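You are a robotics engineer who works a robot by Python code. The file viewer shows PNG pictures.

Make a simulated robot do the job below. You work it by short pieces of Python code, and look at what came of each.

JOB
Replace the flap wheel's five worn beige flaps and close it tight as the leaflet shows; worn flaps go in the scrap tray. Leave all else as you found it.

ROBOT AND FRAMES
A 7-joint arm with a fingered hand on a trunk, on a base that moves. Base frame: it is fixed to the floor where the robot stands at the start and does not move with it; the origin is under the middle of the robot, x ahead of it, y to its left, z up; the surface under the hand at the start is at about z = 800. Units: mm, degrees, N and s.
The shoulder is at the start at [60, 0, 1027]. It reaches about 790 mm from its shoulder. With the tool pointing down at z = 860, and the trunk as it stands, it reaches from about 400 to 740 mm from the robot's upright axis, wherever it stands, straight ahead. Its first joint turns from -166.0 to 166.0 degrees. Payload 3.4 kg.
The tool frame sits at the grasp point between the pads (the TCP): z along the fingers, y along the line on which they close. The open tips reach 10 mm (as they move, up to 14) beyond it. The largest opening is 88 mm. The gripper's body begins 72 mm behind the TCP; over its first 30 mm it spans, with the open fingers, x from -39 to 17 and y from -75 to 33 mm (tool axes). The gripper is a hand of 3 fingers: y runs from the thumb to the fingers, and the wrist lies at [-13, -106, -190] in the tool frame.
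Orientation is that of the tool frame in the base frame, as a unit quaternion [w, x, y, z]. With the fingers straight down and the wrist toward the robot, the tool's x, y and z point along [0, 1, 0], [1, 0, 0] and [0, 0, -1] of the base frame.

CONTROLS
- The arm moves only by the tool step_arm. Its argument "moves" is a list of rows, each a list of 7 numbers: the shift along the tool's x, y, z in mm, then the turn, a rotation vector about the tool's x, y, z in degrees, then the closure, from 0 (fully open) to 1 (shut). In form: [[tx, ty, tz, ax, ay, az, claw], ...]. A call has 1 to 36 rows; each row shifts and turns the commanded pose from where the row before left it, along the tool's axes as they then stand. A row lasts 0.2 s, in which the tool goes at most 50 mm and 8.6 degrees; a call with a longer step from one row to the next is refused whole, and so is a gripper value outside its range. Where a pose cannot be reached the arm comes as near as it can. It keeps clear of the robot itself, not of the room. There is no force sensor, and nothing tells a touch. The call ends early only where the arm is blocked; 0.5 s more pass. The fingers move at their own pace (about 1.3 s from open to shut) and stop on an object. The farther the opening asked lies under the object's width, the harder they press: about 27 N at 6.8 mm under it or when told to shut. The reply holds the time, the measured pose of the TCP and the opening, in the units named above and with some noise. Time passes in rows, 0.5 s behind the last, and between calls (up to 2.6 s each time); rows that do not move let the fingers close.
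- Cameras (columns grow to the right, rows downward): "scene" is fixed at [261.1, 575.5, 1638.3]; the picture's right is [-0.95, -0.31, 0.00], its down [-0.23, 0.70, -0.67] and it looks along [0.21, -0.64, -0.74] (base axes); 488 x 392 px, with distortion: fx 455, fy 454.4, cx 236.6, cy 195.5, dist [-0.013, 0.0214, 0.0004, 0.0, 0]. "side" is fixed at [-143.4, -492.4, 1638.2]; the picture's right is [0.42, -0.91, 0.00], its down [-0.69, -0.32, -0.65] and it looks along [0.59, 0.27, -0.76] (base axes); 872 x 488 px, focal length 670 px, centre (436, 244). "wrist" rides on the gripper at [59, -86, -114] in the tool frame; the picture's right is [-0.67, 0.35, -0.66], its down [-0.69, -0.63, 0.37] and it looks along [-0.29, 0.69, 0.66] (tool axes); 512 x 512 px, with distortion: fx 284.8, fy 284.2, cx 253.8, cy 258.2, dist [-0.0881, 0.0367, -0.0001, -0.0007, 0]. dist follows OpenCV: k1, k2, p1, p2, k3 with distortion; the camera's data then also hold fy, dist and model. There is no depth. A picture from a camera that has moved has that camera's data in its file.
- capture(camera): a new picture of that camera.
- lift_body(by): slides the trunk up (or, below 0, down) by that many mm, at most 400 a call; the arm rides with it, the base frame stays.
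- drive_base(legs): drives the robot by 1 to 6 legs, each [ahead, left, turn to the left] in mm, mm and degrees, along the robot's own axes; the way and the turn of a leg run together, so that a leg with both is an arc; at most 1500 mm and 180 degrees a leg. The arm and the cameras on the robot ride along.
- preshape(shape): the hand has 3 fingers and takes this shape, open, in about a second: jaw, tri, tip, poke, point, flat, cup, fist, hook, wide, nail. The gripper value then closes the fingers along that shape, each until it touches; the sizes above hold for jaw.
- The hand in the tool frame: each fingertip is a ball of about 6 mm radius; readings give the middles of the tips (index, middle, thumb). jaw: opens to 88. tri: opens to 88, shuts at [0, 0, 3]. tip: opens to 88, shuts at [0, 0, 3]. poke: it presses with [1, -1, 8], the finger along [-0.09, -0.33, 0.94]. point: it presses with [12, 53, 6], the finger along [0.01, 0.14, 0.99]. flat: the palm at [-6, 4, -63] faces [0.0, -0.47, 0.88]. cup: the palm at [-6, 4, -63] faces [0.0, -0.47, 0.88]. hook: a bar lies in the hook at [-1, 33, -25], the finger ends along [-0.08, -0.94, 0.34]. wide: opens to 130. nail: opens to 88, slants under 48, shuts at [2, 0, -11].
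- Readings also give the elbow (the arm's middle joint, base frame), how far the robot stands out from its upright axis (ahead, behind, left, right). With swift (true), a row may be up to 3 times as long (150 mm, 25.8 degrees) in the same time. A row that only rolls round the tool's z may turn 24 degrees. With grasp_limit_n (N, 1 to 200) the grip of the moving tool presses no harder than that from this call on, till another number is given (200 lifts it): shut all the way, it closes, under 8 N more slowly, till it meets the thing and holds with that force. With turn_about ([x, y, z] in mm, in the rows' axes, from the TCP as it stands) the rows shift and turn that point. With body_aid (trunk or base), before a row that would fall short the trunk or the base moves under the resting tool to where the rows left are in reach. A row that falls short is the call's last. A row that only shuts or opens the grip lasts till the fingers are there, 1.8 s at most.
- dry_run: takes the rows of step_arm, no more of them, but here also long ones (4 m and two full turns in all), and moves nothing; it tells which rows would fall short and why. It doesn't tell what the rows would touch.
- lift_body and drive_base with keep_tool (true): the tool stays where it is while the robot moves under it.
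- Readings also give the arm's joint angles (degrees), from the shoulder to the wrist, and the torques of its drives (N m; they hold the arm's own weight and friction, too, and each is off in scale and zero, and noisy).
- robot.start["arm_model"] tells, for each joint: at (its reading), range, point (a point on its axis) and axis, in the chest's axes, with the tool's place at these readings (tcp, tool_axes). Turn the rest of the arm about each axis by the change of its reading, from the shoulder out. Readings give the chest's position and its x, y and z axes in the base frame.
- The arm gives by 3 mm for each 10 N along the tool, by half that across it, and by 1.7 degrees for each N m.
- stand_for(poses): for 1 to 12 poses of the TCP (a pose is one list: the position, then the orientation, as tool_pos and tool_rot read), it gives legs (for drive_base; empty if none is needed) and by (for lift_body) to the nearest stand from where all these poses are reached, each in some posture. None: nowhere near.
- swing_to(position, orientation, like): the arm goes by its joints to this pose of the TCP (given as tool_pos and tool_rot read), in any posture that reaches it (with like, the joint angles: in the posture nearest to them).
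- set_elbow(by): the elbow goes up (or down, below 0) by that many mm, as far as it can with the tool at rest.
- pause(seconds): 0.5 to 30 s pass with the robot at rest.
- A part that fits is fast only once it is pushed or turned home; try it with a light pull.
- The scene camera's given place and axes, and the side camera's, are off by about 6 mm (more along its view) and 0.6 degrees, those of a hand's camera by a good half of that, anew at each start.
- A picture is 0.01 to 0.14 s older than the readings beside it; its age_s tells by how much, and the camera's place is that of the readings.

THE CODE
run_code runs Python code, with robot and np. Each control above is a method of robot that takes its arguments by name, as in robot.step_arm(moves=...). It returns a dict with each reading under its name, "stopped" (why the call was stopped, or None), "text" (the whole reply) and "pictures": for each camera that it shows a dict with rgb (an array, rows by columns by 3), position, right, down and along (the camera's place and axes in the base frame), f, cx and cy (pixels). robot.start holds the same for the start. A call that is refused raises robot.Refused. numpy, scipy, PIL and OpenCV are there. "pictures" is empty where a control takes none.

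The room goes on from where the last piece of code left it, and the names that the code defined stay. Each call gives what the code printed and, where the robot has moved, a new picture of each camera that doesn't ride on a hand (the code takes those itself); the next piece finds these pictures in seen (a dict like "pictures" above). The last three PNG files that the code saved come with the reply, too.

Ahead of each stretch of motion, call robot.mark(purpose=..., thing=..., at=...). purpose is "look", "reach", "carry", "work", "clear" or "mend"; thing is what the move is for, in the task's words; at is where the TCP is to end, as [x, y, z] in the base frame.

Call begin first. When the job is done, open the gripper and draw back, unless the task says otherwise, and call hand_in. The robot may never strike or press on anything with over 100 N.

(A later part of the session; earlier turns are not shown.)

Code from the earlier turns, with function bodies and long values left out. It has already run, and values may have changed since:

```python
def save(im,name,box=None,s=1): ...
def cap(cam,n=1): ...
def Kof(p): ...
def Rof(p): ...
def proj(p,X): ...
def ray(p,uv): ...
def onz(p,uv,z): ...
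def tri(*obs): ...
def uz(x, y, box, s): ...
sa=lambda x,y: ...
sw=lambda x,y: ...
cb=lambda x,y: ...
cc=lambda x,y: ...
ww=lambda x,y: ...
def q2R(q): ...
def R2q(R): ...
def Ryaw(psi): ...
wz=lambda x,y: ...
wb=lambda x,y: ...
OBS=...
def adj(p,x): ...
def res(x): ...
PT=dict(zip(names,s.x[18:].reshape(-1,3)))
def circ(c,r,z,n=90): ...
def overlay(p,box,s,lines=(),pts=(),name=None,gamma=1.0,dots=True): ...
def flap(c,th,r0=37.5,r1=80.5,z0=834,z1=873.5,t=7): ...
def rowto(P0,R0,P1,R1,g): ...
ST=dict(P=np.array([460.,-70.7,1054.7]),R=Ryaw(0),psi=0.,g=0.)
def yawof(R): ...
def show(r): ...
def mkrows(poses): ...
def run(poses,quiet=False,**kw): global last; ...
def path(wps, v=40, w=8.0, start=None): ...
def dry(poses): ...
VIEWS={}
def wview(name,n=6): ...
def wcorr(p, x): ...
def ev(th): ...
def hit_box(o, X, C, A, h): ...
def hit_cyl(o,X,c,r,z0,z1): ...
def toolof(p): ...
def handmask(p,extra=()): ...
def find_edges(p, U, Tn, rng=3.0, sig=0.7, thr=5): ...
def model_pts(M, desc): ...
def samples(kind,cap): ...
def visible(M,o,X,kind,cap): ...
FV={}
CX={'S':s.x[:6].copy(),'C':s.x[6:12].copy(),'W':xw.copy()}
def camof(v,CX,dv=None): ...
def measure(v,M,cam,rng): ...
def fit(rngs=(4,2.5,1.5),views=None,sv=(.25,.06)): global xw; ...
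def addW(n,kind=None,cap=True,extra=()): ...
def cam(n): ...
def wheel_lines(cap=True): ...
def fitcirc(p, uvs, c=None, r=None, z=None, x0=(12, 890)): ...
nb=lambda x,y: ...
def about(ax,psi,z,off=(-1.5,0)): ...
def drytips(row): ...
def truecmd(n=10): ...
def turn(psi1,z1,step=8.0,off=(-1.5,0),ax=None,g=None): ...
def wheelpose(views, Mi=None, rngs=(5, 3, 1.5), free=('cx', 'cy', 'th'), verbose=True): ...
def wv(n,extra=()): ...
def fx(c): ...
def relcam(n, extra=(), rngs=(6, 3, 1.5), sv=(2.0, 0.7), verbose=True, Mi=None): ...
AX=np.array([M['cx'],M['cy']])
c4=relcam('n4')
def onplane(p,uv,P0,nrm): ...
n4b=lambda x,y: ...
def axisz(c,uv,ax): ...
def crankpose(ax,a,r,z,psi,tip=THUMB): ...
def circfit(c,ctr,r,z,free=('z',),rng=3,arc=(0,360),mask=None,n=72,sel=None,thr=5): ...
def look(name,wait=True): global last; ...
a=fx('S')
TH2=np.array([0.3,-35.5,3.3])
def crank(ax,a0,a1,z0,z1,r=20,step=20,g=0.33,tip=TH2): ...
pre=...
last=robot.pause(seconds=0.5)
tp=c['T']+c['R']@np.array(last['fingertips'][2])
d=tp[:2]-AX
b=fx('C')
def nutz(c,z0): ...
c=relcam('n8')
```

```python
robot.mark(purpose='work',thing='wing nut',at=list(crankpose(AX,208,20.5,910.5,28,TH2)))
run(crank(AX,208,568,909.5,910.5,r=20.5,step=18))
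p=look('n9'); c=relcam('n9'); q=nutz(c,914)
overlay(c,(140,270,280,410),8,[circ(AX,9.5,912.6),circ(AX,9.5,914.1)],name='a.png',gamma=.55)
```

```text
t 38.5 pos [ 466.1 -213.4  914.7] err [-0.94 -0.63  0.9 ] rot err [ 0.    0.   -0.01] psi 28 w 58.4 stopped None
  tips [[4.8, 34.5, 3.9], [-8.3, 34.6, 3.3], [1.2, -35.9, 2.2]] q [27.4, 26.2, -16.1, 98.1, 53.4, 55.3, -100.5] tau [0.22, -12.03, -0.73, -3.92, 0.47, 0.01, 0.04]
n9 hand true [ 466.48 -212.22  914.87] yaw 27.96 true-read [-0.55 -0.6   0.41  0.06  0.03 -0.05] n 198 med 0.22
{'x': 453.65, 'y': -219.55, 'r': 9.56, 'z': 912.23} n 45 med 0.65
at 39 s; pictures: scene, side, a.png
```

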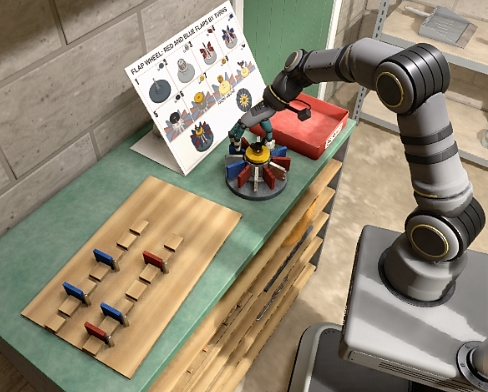

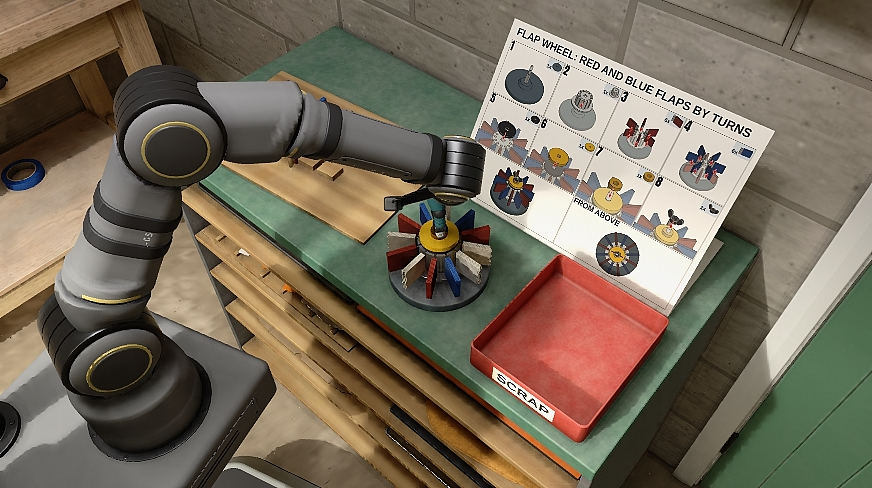

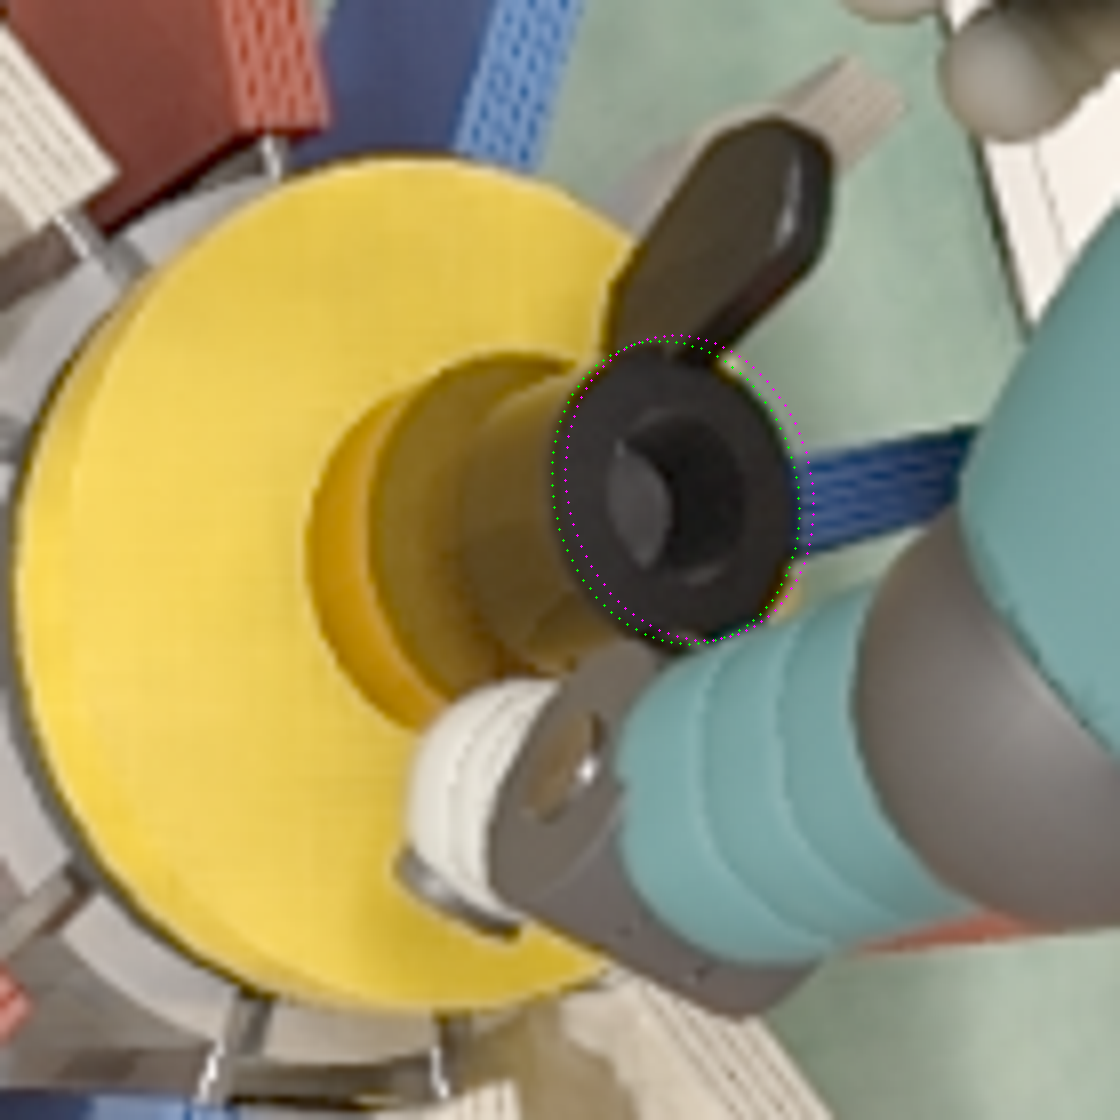

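```python
WING=np.array([(9.5,-9.5),(15.5,-7.6),(22.4,1.3),(23,7.5),(20.1,11.2),(13.8,11.5),(9.5,2)])
def nutlines(ax,ztop,ang):
    Ls=[circ(ax,9.6,ztop)]
    for a in(ang,ang+180):
        for sd in(-2.3,2.3):
            Ls.append(np.array([np.r_[ax,ztop+z]+r*ev(a)+sd*ev(a+90) for r,z in WING]))
    return Ls
ims=[overlay(c,(180,270,270,390),5,nutlines(AX,912.3,a),gamma=.55) for a in(58,64,70)]
save(np.concatenate(ims,1),'a.png')
```

```text
at 39 s; pictures: a.png
```

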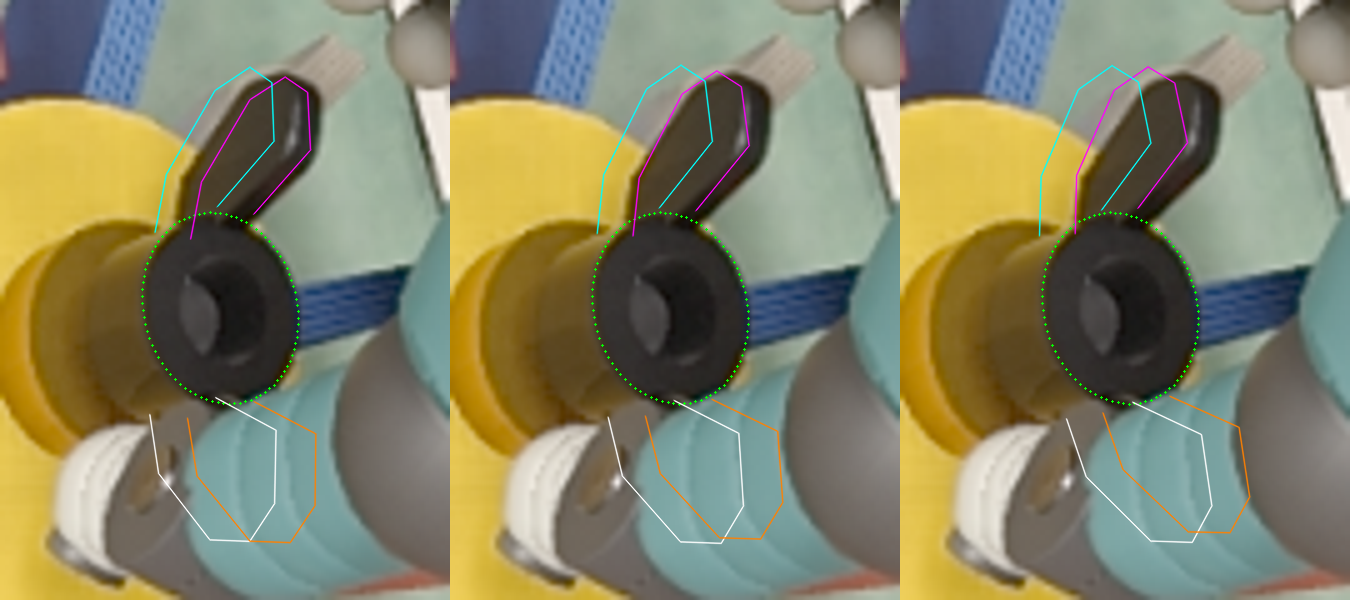

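```python
tg=about(AX,-40,911.3,(-1.5,0))
robot.mark(purpose='reach',thing='wing nut',at=list(tg))
run(path([(about(AX,15,912),15,.33),(about(AX,-25,911.5),-25,.42),(tg,-40,.62)]))
p=look('n10'); c=relcam('n10')
def intool(c,X): return c['R'].T@(np.array(X)-c['T'])
print('nut in tool',intool(c,np.r_[AX,912.3]))
overlay(c,(170,240,310,380),7,nutlines(AX,912.3,50),[c['T']+c['R']@np.array(t) for t in last['fingertips']],name='a.png',gamma=.55)
```

```text
t 40.9 pos [ 453.5 -218.7  911.9] err [-1.11 -0.3   0.6 ] rot err [-0.21 -0.1  -0.2 ] psi -40.0 w 30.9 stopped None
  tips [[5.2, 20.4, 3.2], [-9.2, 23.1, 2.9], [1.2, -19.1, 1.9]] q [-19.7, 17.2, -51.5, 118.7, 19.8, 14.5, -3.6] tau [-0.53, -7.16, -2.03, -3.71, 0.02, -0.51, 0.13]
n10 hand true [ 456.44 -218.22  912.48] yaw -40.07 true-read [ 1.04 -0.55 -0.39  0.05  0.01  0.11] n 212 med 0.3
nut in tool [-2.82 -1.28  0.19]
at 41 s; pictures: scene, side, a.png
```

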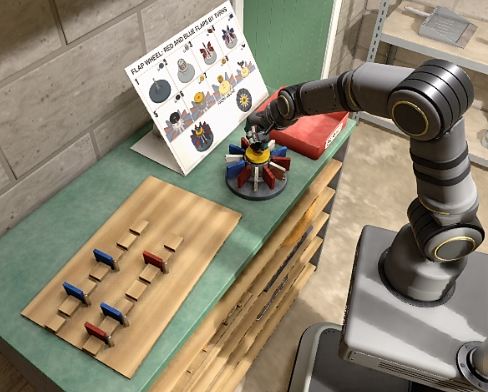

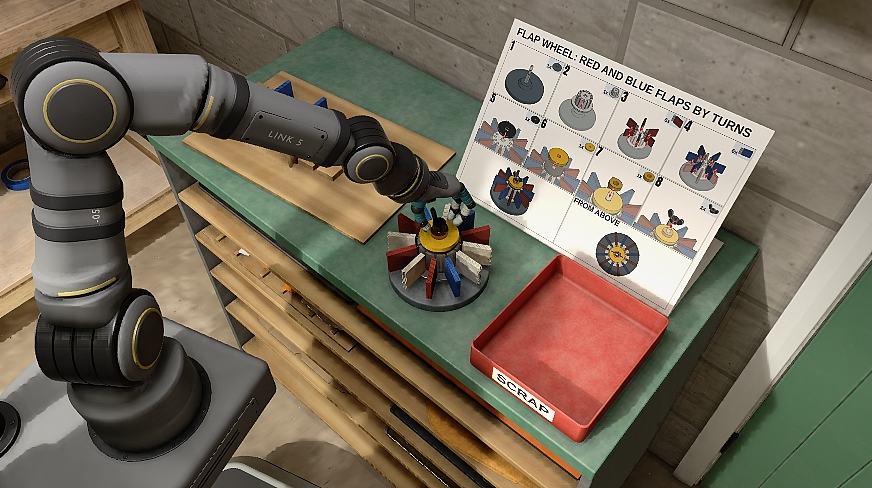

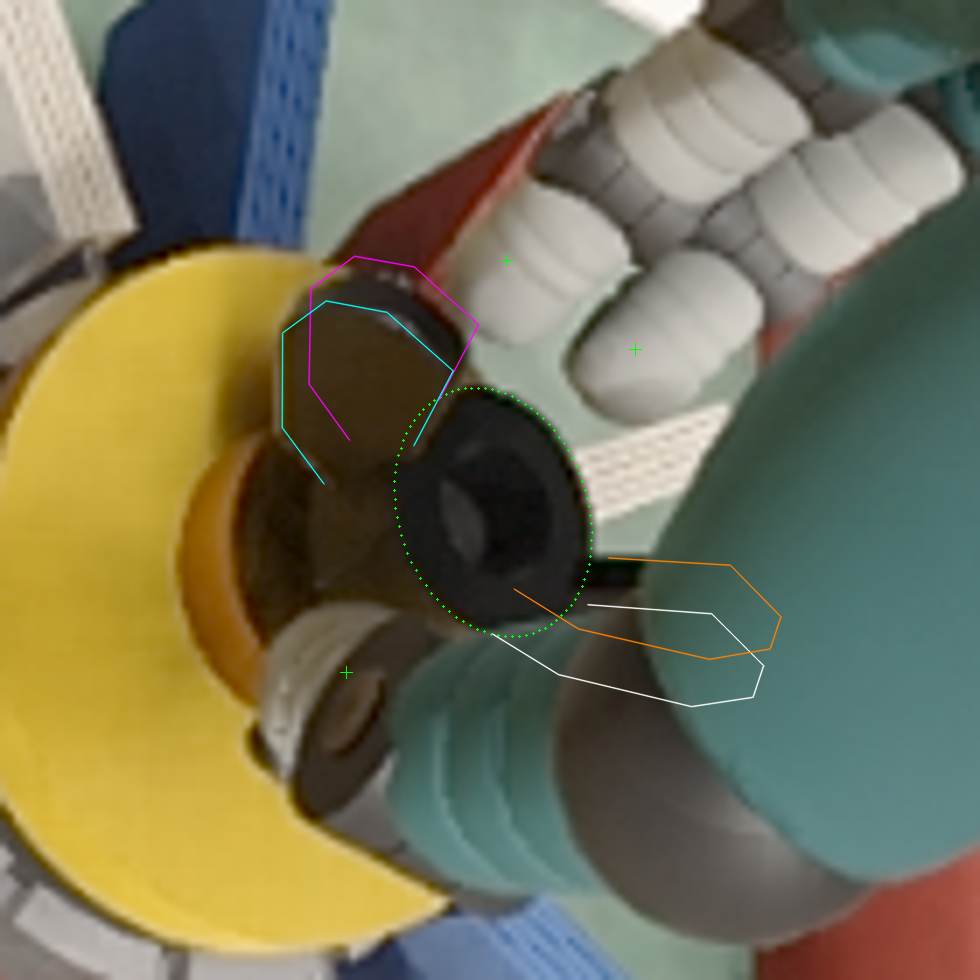

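```python
def settle(name,t=0.5):
    global last
    last=robot.pause(seconds=t); show(last); return wview(name,4)
def ball(c,X,r=6):
    v=X-c['position']; v/=np.linalg.norm(v); a=np.cross(v,[0,0,1.]); a/=np.linalg.norm(a); b=np.cross(v,a); t=np.linspace(0,2*np.pi,40)
    return X+r*(np.cos(t)[:,None]*a+np.sin(t)[:,None]*b)
def balls(c,r=6): return [ball(c,c['T']+c['R']@np.array(t),r) for t in c['read']['fingertips']]
p=settle('n10'); c=relcam('n10'); print('nut in tool',intool(c,np.r_[AX,912.3]))
overlay(c,(190,240,310,360),9,balls(c)+[circ(AX,9.6,912.3)],name='a.png',gamma=.55)
cc0=VIEWS['n0']['rel']; overlay(cc0,(225,235,305,315),12,balls(cc0),name='b.png',gamma=.8)
```

```text
t 41.4 pos [ 453.6 -218.5  911.6] err [-1.01 -0.1   0.3 ] rot err [-0.15  0.06 -0.1 ] psi -40.0 w 33.0 stopped None
  tips [[5.6, 21.8, 3.6], [-9.2, 23.1, 2.9], [-0.3, -24.4, 3.4]] q [-19.7, 17.3, -51.5, 118.7, 19.9, 14.5, -3.7] tau [0.12, -7.71, -1.67, -3.81, 0.08, -0.42, 0.04]
n10 hand true [ 456.23 -218.41  912.1 ] yaw -40.15 true-read [ 0.74 -0.95 -0.47 -0.02 -0.01 -0.03] n 203 med 0.31
nut in tool [-2.54 -1.24 -0.19]
at 41 s; pictures: scene, side, a.png, b.png
```

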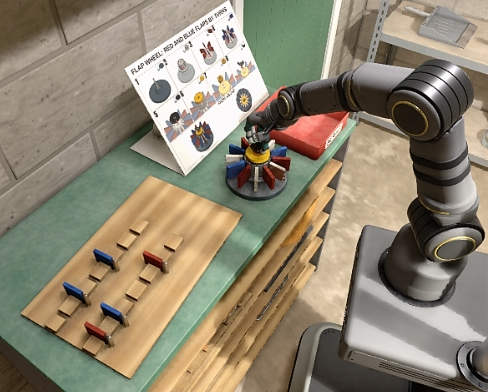

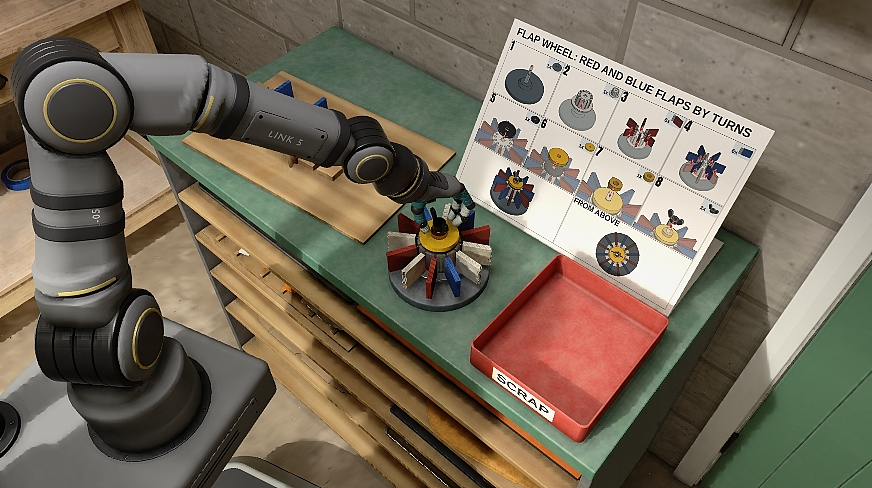

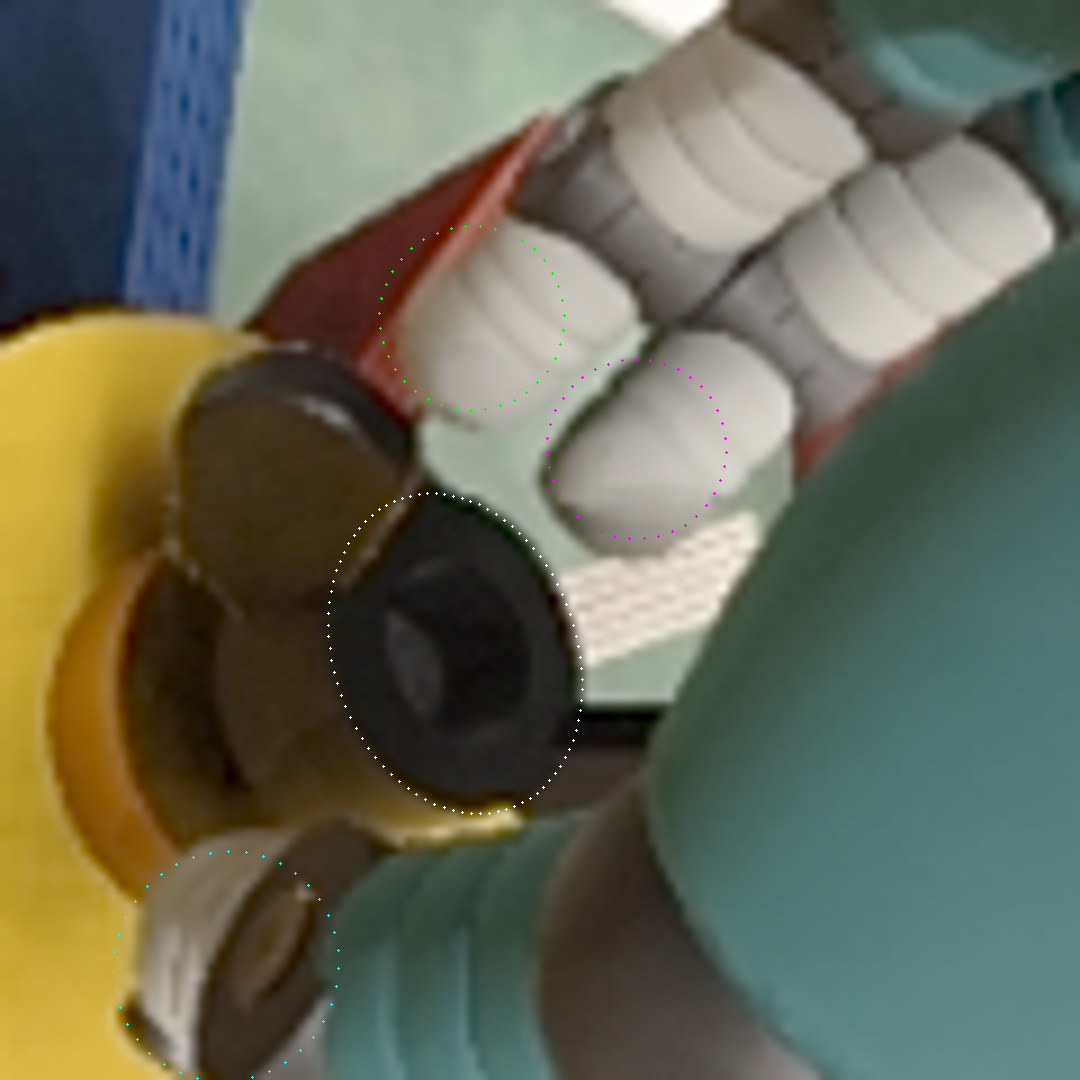

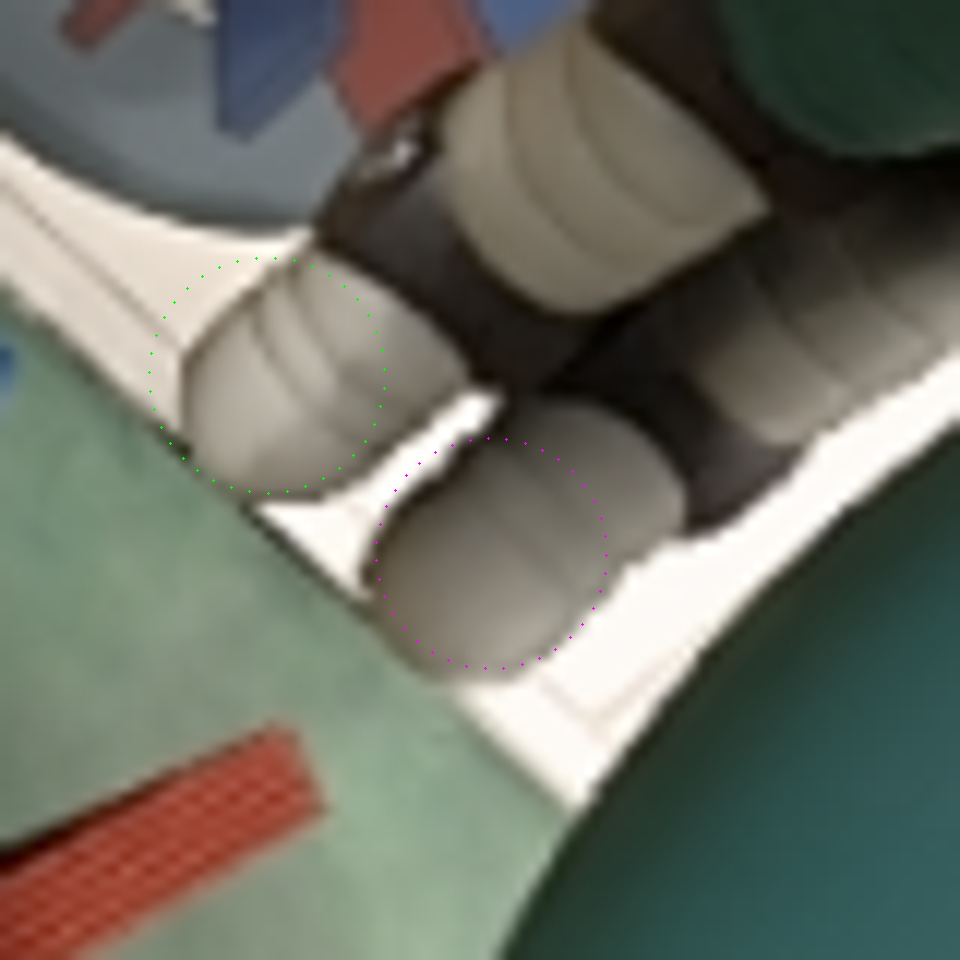

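```python
P0=ST['P']+Ryaw(-40)@np.array([-.5,-.7,0])
robot.mark(purpose='reach',thing='wing nut',at=list(P0))
run([(P0,-40,.66),(P0,-40,1.0),(P0,-40,1.0)],grasp_limit_n=5)
p=look('n11'); c=relcam('n11')
overlay(c,(170,240,310,380),7,balls(c)+[circ(AX,9.6,912.3)],name='a.png',gamma=.55)
robot.mark(purpose='carry',thing='wing nut',at=list(P0+[0,0,16]))
run([(P0+[0,0,z],-40,1.0) for z in(2,5,10,16)])
p=look('n12'); c=relcam('n12')
overlay(c,(170,240,310,380),7,balls(c)+[circ(AX,4.2,905.6)],name='b.png',gamma=.55)
```

```text
t 43.1 pos [ 452.9 -218.6  913.5] err [-0.86 -0.27  2.2 ] rot err [-0.15  0.06 -0.1 ] psi -40 w 12.5 stopped None
  tips [[5.6, 11.0, 3.1], [-8.9, 11.8, 3.2], [0.0, -14.9, 3.9]] q [-20.1, 17.0, -51.9, 118.9, 19.5, 14.6, -3.5] tau [0.04, -7.7, -2.23, -3.87, 0.01, -0.45, 0.07]
n11 hand true [ 454.96 -218.14  912.85] yaw -40.1 true-read [ 1.44 -1.46 -0.46 -0.13 -0.04 -0.02] n 212 med 0.27
t 44.5 pos [ 453.4 -217.2  929.9] err [-0.36  1.13  2.6 ] rot err [-0.15  0.06 -0.1 ] psi -40 w 14.1 stopped None
  tips [[5.6, 11.0, 3.1], [-8.9, 11.8, 3.2], [0.1, -14.5, 2.3]] q [-24.2, 15.5, -56.3, 117.9, 16.2, 17.3, -0.7] tau [0.44, -7.63, -1.81, -4.06, 0.05, -0.46, 0.03]
n12 hand true [ 455.62 -217.79  928.58] yaw -40.06 true-read [ 0.55 -0.16 -0.57 -0.04 -0.01 -0.14] n 233 med 0.29
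at 44 s; pictures: scene, side, a.png, b.png
```

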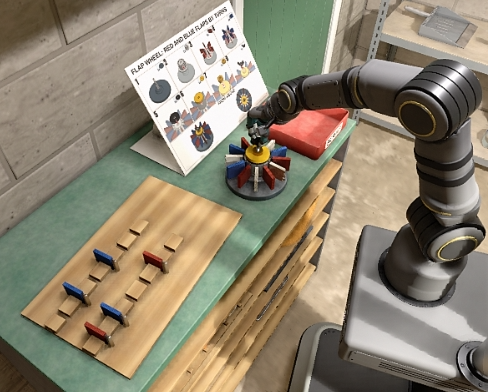

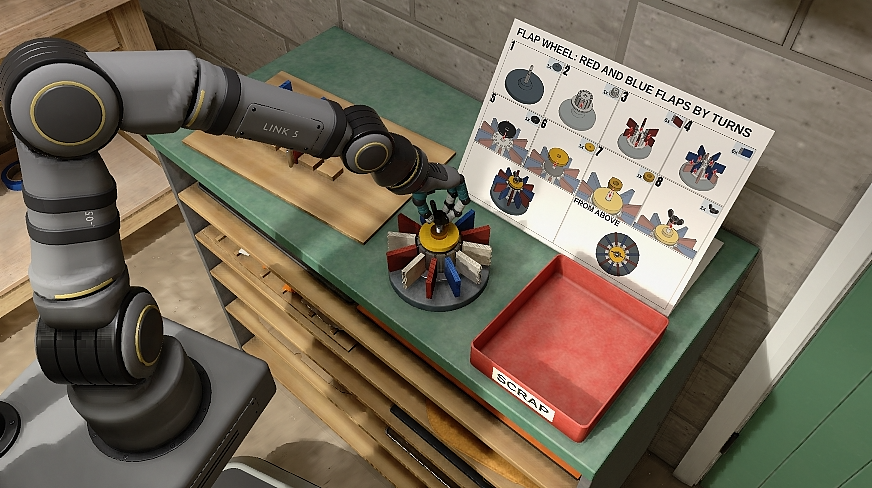

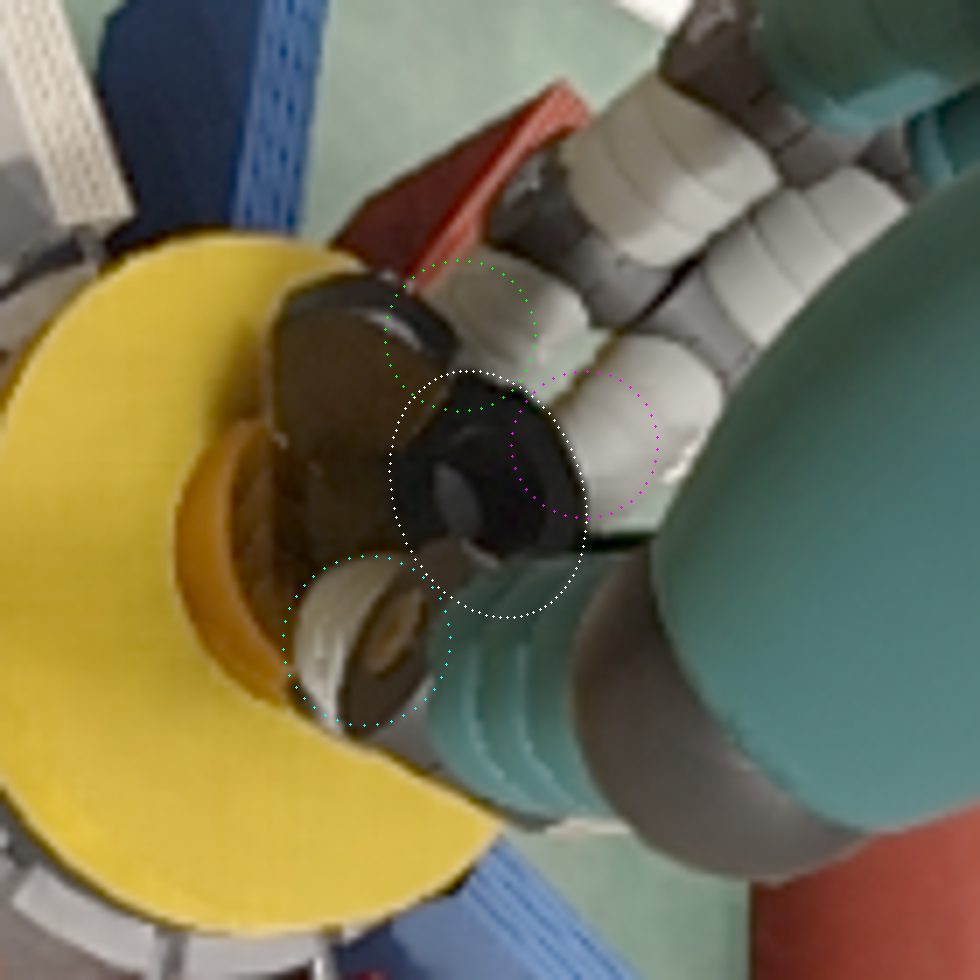

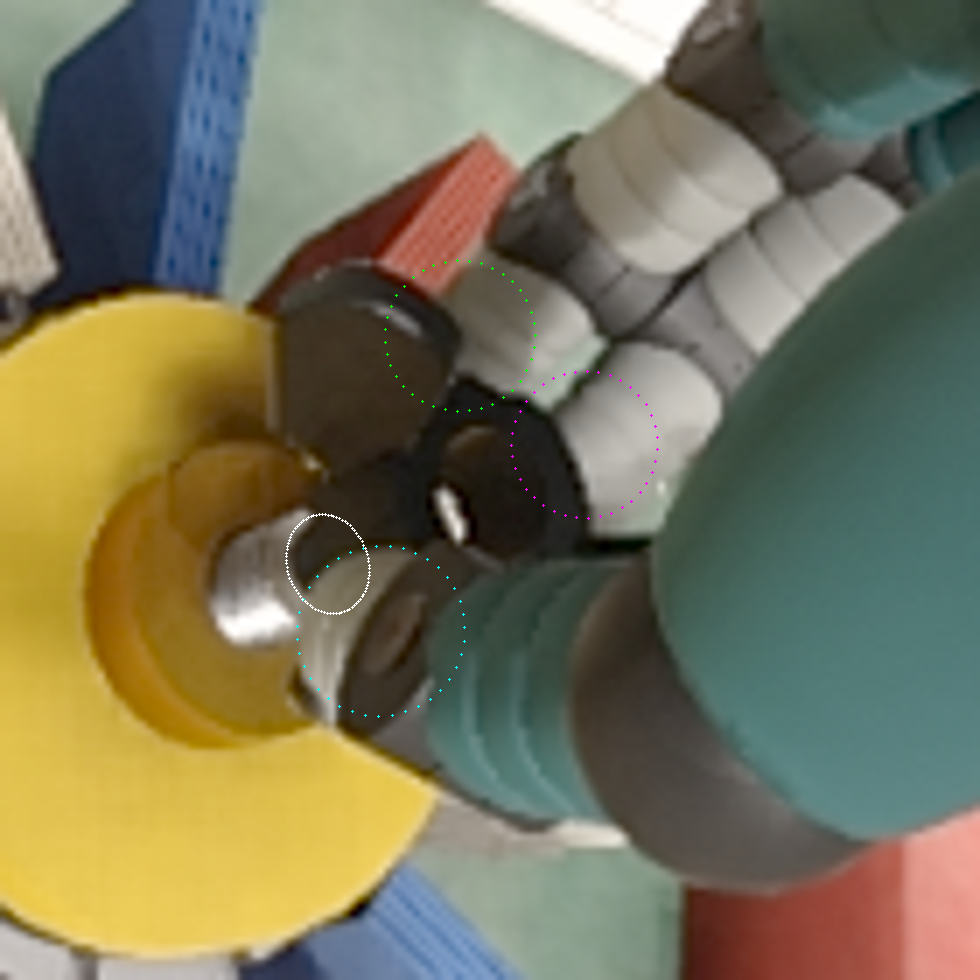

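```python
print({k:PT[k] for k in('bc1','bc2','bc3','lc','k1','k2','r1','o1')})
n4a=lambda x,y:uz(x,y,(60,180),3.5)
print(tri((cam('W0'),OBS['bc2']['W0']),(cam('n0'),OBS['bc2']['n0']),(c4,n4a(781,95)),(camof(FV['S'],CX),OBS['bc2']['S'])))
print(tri((cam('W0'),OBS['bc1']['W0']),(c4,n4a(73,28)),(camof(FV['S'],CX),OBS['bc1']['S']),(camof(FV['C'],CX),OBS['bc1']['C'])))
NUTP=np.array([500.,5.])
robot.mark(purpose='carry',thing='wing nut',at=[500,5,818])
run(path([((462,-190,938),-38,1),((490,-40,890),-20,1),((500,5,836),-15,1,22)],v=40))
p=look('n13'); c=cam('n13'); save(p['rgb'],'a.png',s=2)
```

```text
{'bc1': array([450.1 , -86.9 , 804.41]), 'bc2': array([ 711.98, -134.71,  806.08]), 'bc3': array([528.15, 345.43, 803.86]), 'lc': array([ 627.52, -163.99,  803.46]), 'k1': array([578.57,  25.42, 817.67]), 'k2': array([551.9 ,  30.04, 816.06]), 'r1': array([552.74, 118.53, 844.2 ]), 'o1': array([606.87, 108.64, 845.59])}
(array([ 710.97, -133.83,  806.55]), [0.9, 1.1, 2.1, 0.8])
(array([449.13, -86.45, 805.3 ]), [1.2, 0.9, 0.5, 0.5])
t 47.1 pos [499.2   5.5 837.4] err [-0.8  0.5  1.4] rot err [-0.11 -0.23 -0.21] psi -15.0 w 14.5 stopped None
  tips [[5.3, 10.9, 3.6], [-8.9, 11.8, 3.2], [0.1, -14.5, 2.3]] q [-36.4, 25.1, -35.4, 123.1, 18.3, 1.2, 5.2] tau [0.22, -10.43, -2.39, -3.34, -0.07, -0.42, 0.01]
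at 47 s; pictures: scene, side, a.png
```

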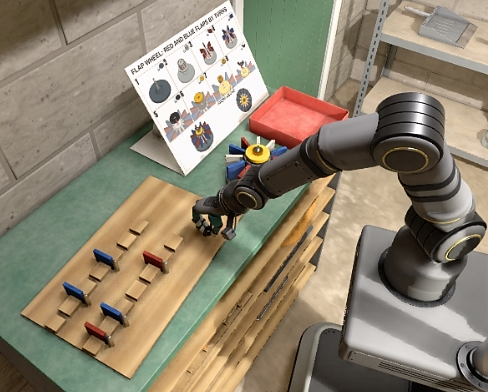

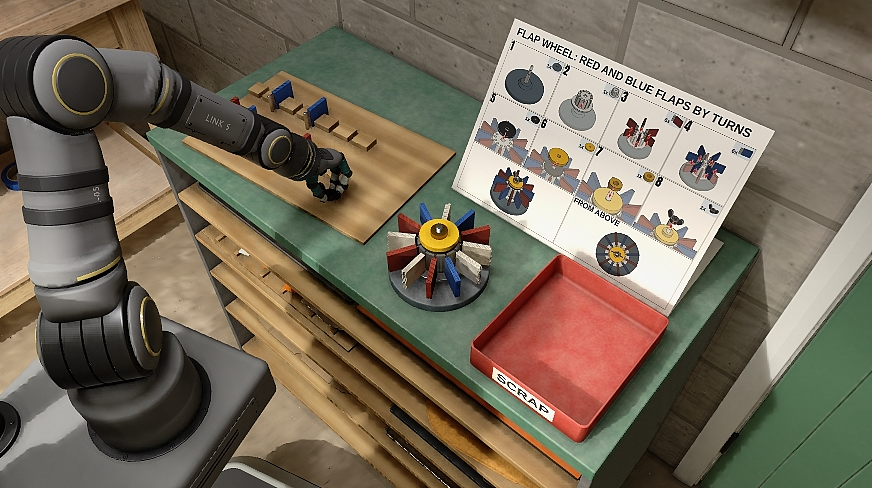

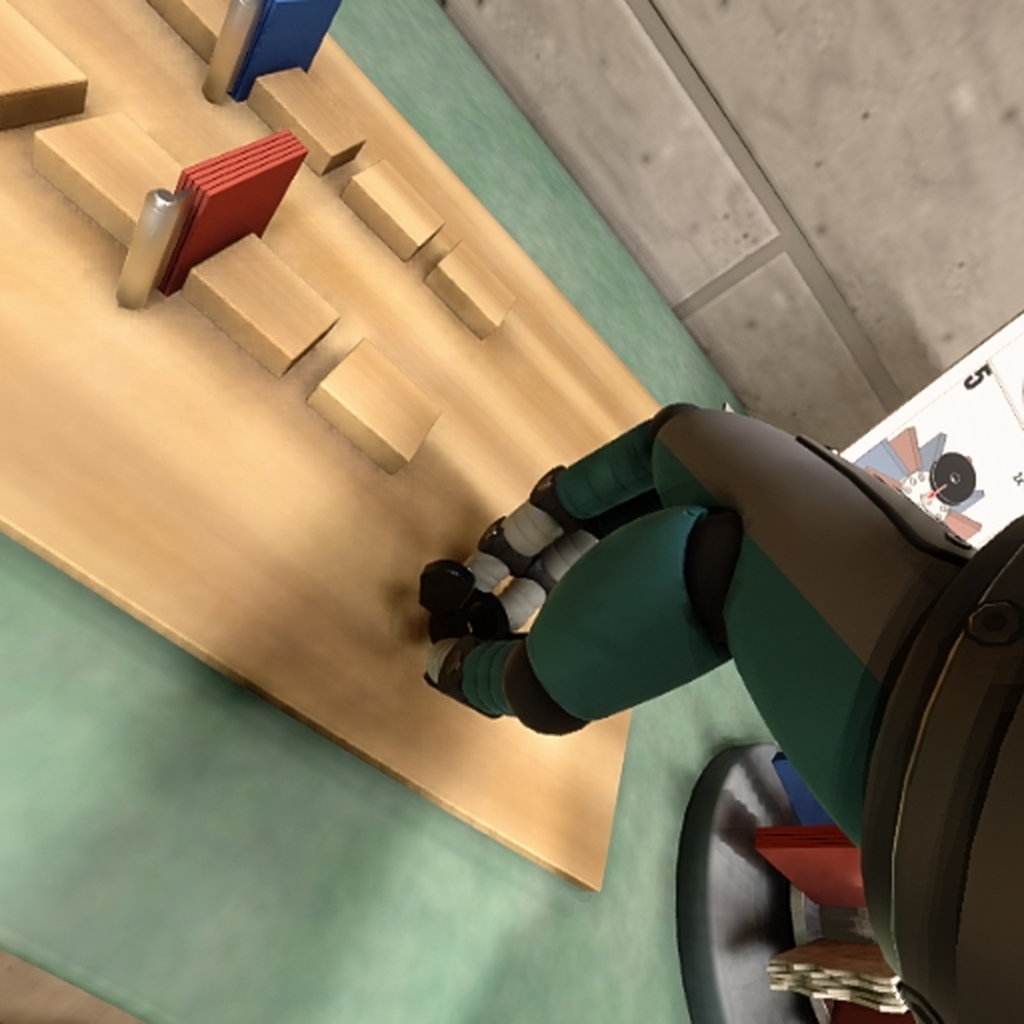

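```python
Sx=camof(FV['S'],CX); Cx=camof(FV['C'],CX)
print(tri((cam('W0'),OBS['bc1']['W0']),(c4,n4a(73,28)),(c,ww(601,888))))
print('rod top',tri((cam('W0'),OBS['r1']['W0']),(c,ww(164,196)),(Sx,OBS['r1']['S']),(Cx,OBS['r1']['C'])))
print('k1',tri((cam('W0'),OBS['k1']['W0']),(c,ww(442,412))),'k2',tri((cam('W0'),OBS['k2']['W0']),(c,ww(407,463))))
print('flap bottom',tri((cam('W0'),wb(252,886)),(c,ww(168,295))))
print('flap top',tri((cam('W0'),wb(259,774)),(c,ww(194,189))))
BZ=805.3
tg=np.array([500,5,BZ+11.8-1.3])
run([(np.r_[tg[:2],z],-15,1) for z in(827,820,817,tg[2])])
p=look('n14'); c=cam('n14'); overlay(c,(170,240,310,380),7,[],name='a.png',gamma=.55)
```

```text
(array([449.27, -86.33, 805.94]), [1.0, 1.0, 0.2])
rod top (array([552.98, 119.02, 844.31]), [0.8, 1.3, 0.8, 0.5])
k1 (array([579.72,  25.77, 816.22]), [0.1, 0.1]) k2 (array([549.83,  31.68, 816.68]), [0.0, 0.0])
flap bottom (array([567.03, 115.2 , 800.43]), [0.3, 0.3])
flap top (array([563.51, 117.66, 842.13]), [0.6, 0.6])
t 48.8 pos [500.9   5.3 818.8] err [0.9 0.3 3. ] rot err [-0.11 -0.23 -0.21] psi -15 w 14.0 stopped None
  tips [[4.9, 12.3, 3.4], [-10.0, 10.7, 3.1], [1.5, -14.4, 1.8]] q [-31.1, 27.5, -29.8, 123.1, 18.2, -2.4, 5.2] tau [0.14, -8.68, -0.98, -2.0, 0.0, -0.22, 0.1]
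at 49 s; pictures: scene, side, a.png
```

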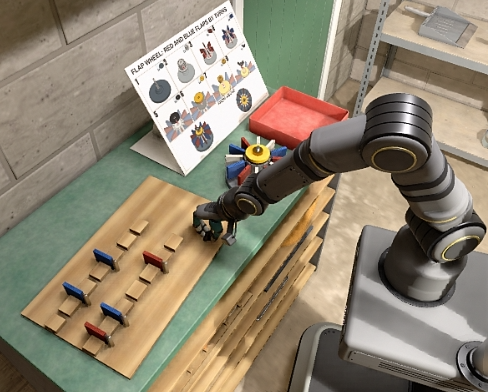

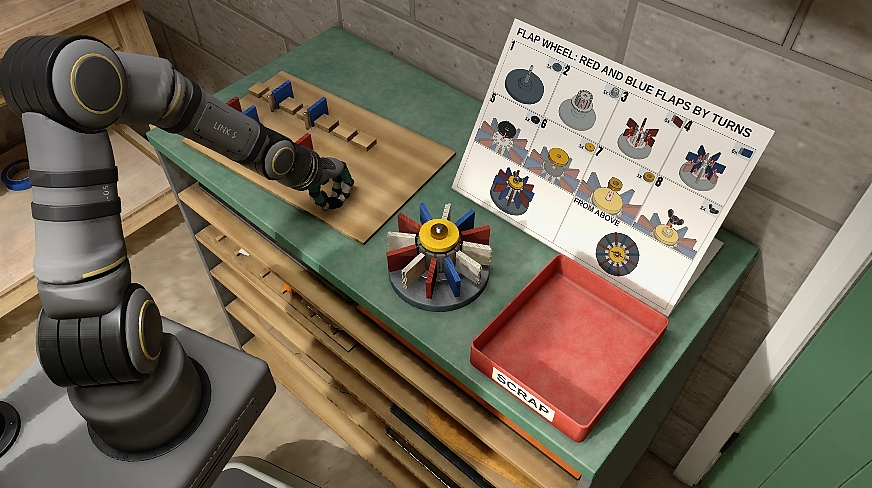

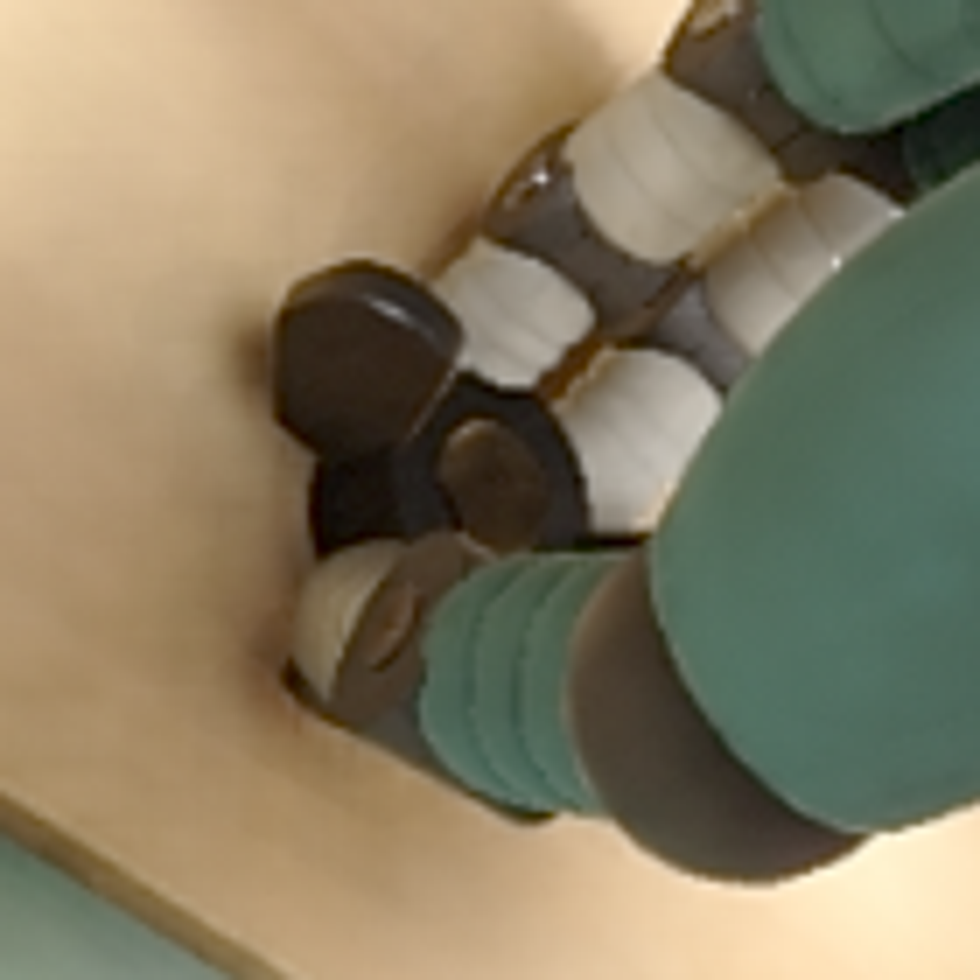

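```python
P0=ST['P'].copy()
robot.mark(purpose='clear',thing='wing nut',at=[500,5,850])
run([(P0,-15,.6),(P0+[0,0,1],-15,.55),(P0+[0,0,10],-15,.5),(P0+[0,0,30],-15,.45)],quiet=True)
p=look('n15'); save(p['rgb'],'b.png',(130,240,330,440),4)
tg=about(AX,-15,886)
robot.mark(purpose='reach',thing='yellow cap with spacer',at=list(tg))
run(path([((490,-60,915),-15,.3),(tg+[3,25,48],-15,.12),(tg+[0,0,20],-15,.1,22),(tg,-15,.1,11)],v=42))
p=look('c0'); c=relcam('c0'); print('cap in tool',intool(c,np.r_[AX,887.3]))
overlay(c,(120,200,340,440),4.5,balls(c)+[circ(AX,29.5,887.3),circ(AX,12.7,895),circ(AX,4.2,905.6)],name='a.png',gamma=.7)
```

```text
t 54.5 pos [ 453.4 -219.3  889. ] err [-0.64 -1.2   3.  ] rot err [-0.11 -0.23 -0.21] psi -15.0 w 81.3 stopped None
  tips [[4.6, 46.1, 4.2], [-9.0, 44.7, 4.0], [-0.5, -46.5, 3.7]] q [8.9, 18.0, -28.8, 117.6, 64.5, 21.8, -74.9] tau [0.37, -9.97, -1.02, -3.55, 0.27, -0.2, 0.04]
c0 hand true [ 455.47 -219.6   888.96] yaw -15.22 true-read [ 1.25 -0.26  0.18  0.19  0.23  0.01] n 178 med 0.31
cap in tool [-0.42 -1.77  1.66]
at 55 s; pictures: scene, side, b.png, a.png
```

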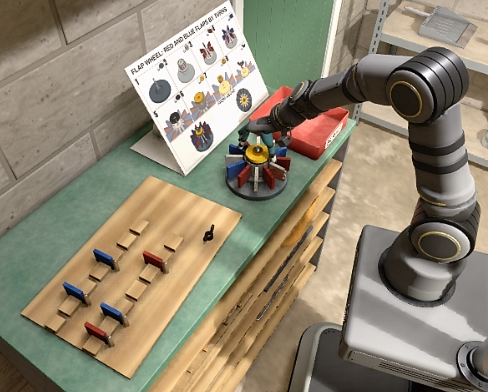

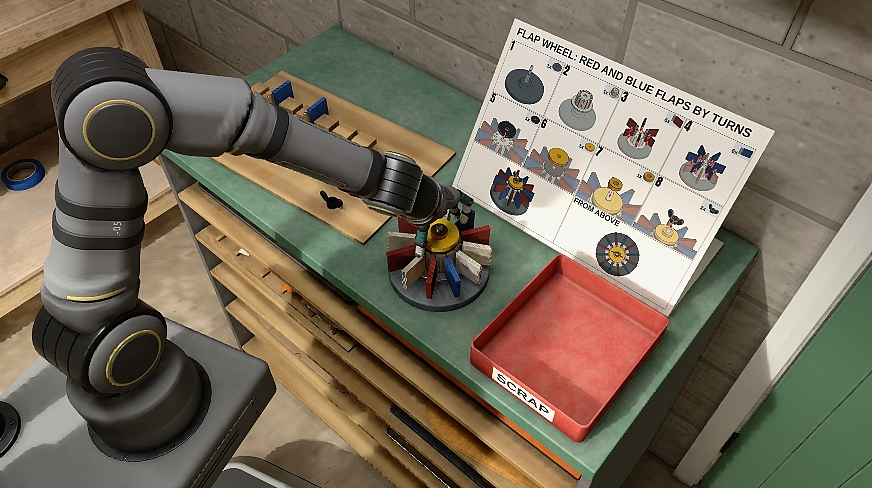

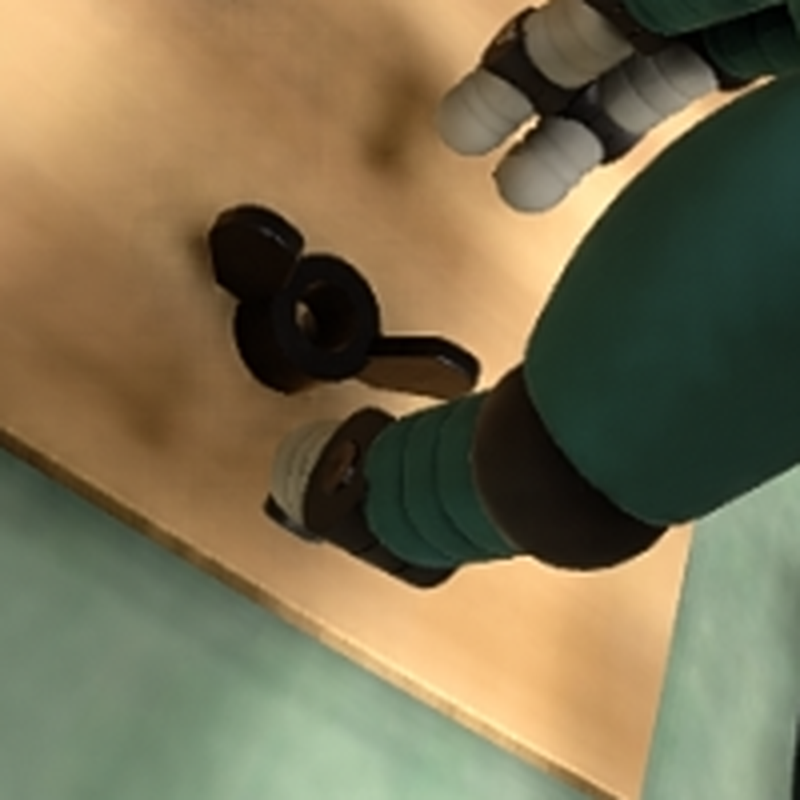

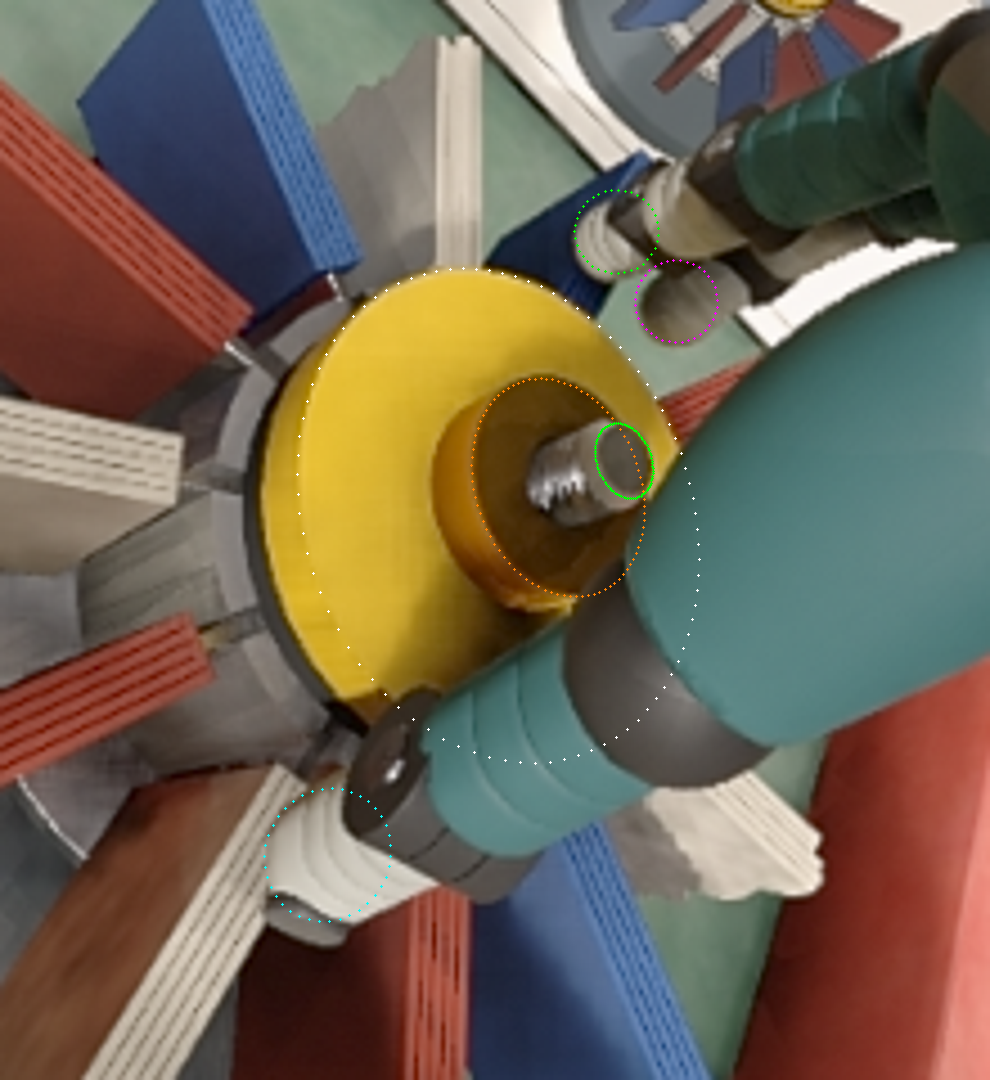

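```python
P0=ST['P']+Ryaw(-15)@np.array([1.2,-1.2,2.0])
run([(P0,-15,.2),(P0,-15,1.),(P0,-15,1.)],grasp_limit_n=7)
p=look('c1'); c=relcam('c1'); print('cap in tool',intool(c,np.r_[AX,887.3]))
overlay(c,(120,200,340,440),4.5,balls(c)+[circ(AX,29.5,887.3),circ(AX,12.7,895),circ(AX,4.2,905.6)],name='a.png',gamma=.7)
```

```text
t 56.5 pos [ 452.9 -217.6  887.5] err [-0.29 -0.97  3.5 ] rot err [-0.11 -0.23 -0.21] psi -15 w 52.3 stopped None
  tips [[4.5, 31.6, 3.8], [-10.3, 30.4, 4.6], [-0.2, -32.0, 3.2]] q [9.1, 17.8, -28.4, 118.2, 65.2, 21.4, -75.6] tau [-0.13, -9.22, -1.08, -3.75, 0.2, -0.04, 0.09]
c1 hand true [ 454.01 -218.01  886.89] yaw -15.24 true-read [-0.37  0.54  0.26  0.15  0.24 -0.04] n 175 med 0.38
cap in tool [-1.59  0.06 -0.41]
at 56 s; pictures: scene, side, a.png
```

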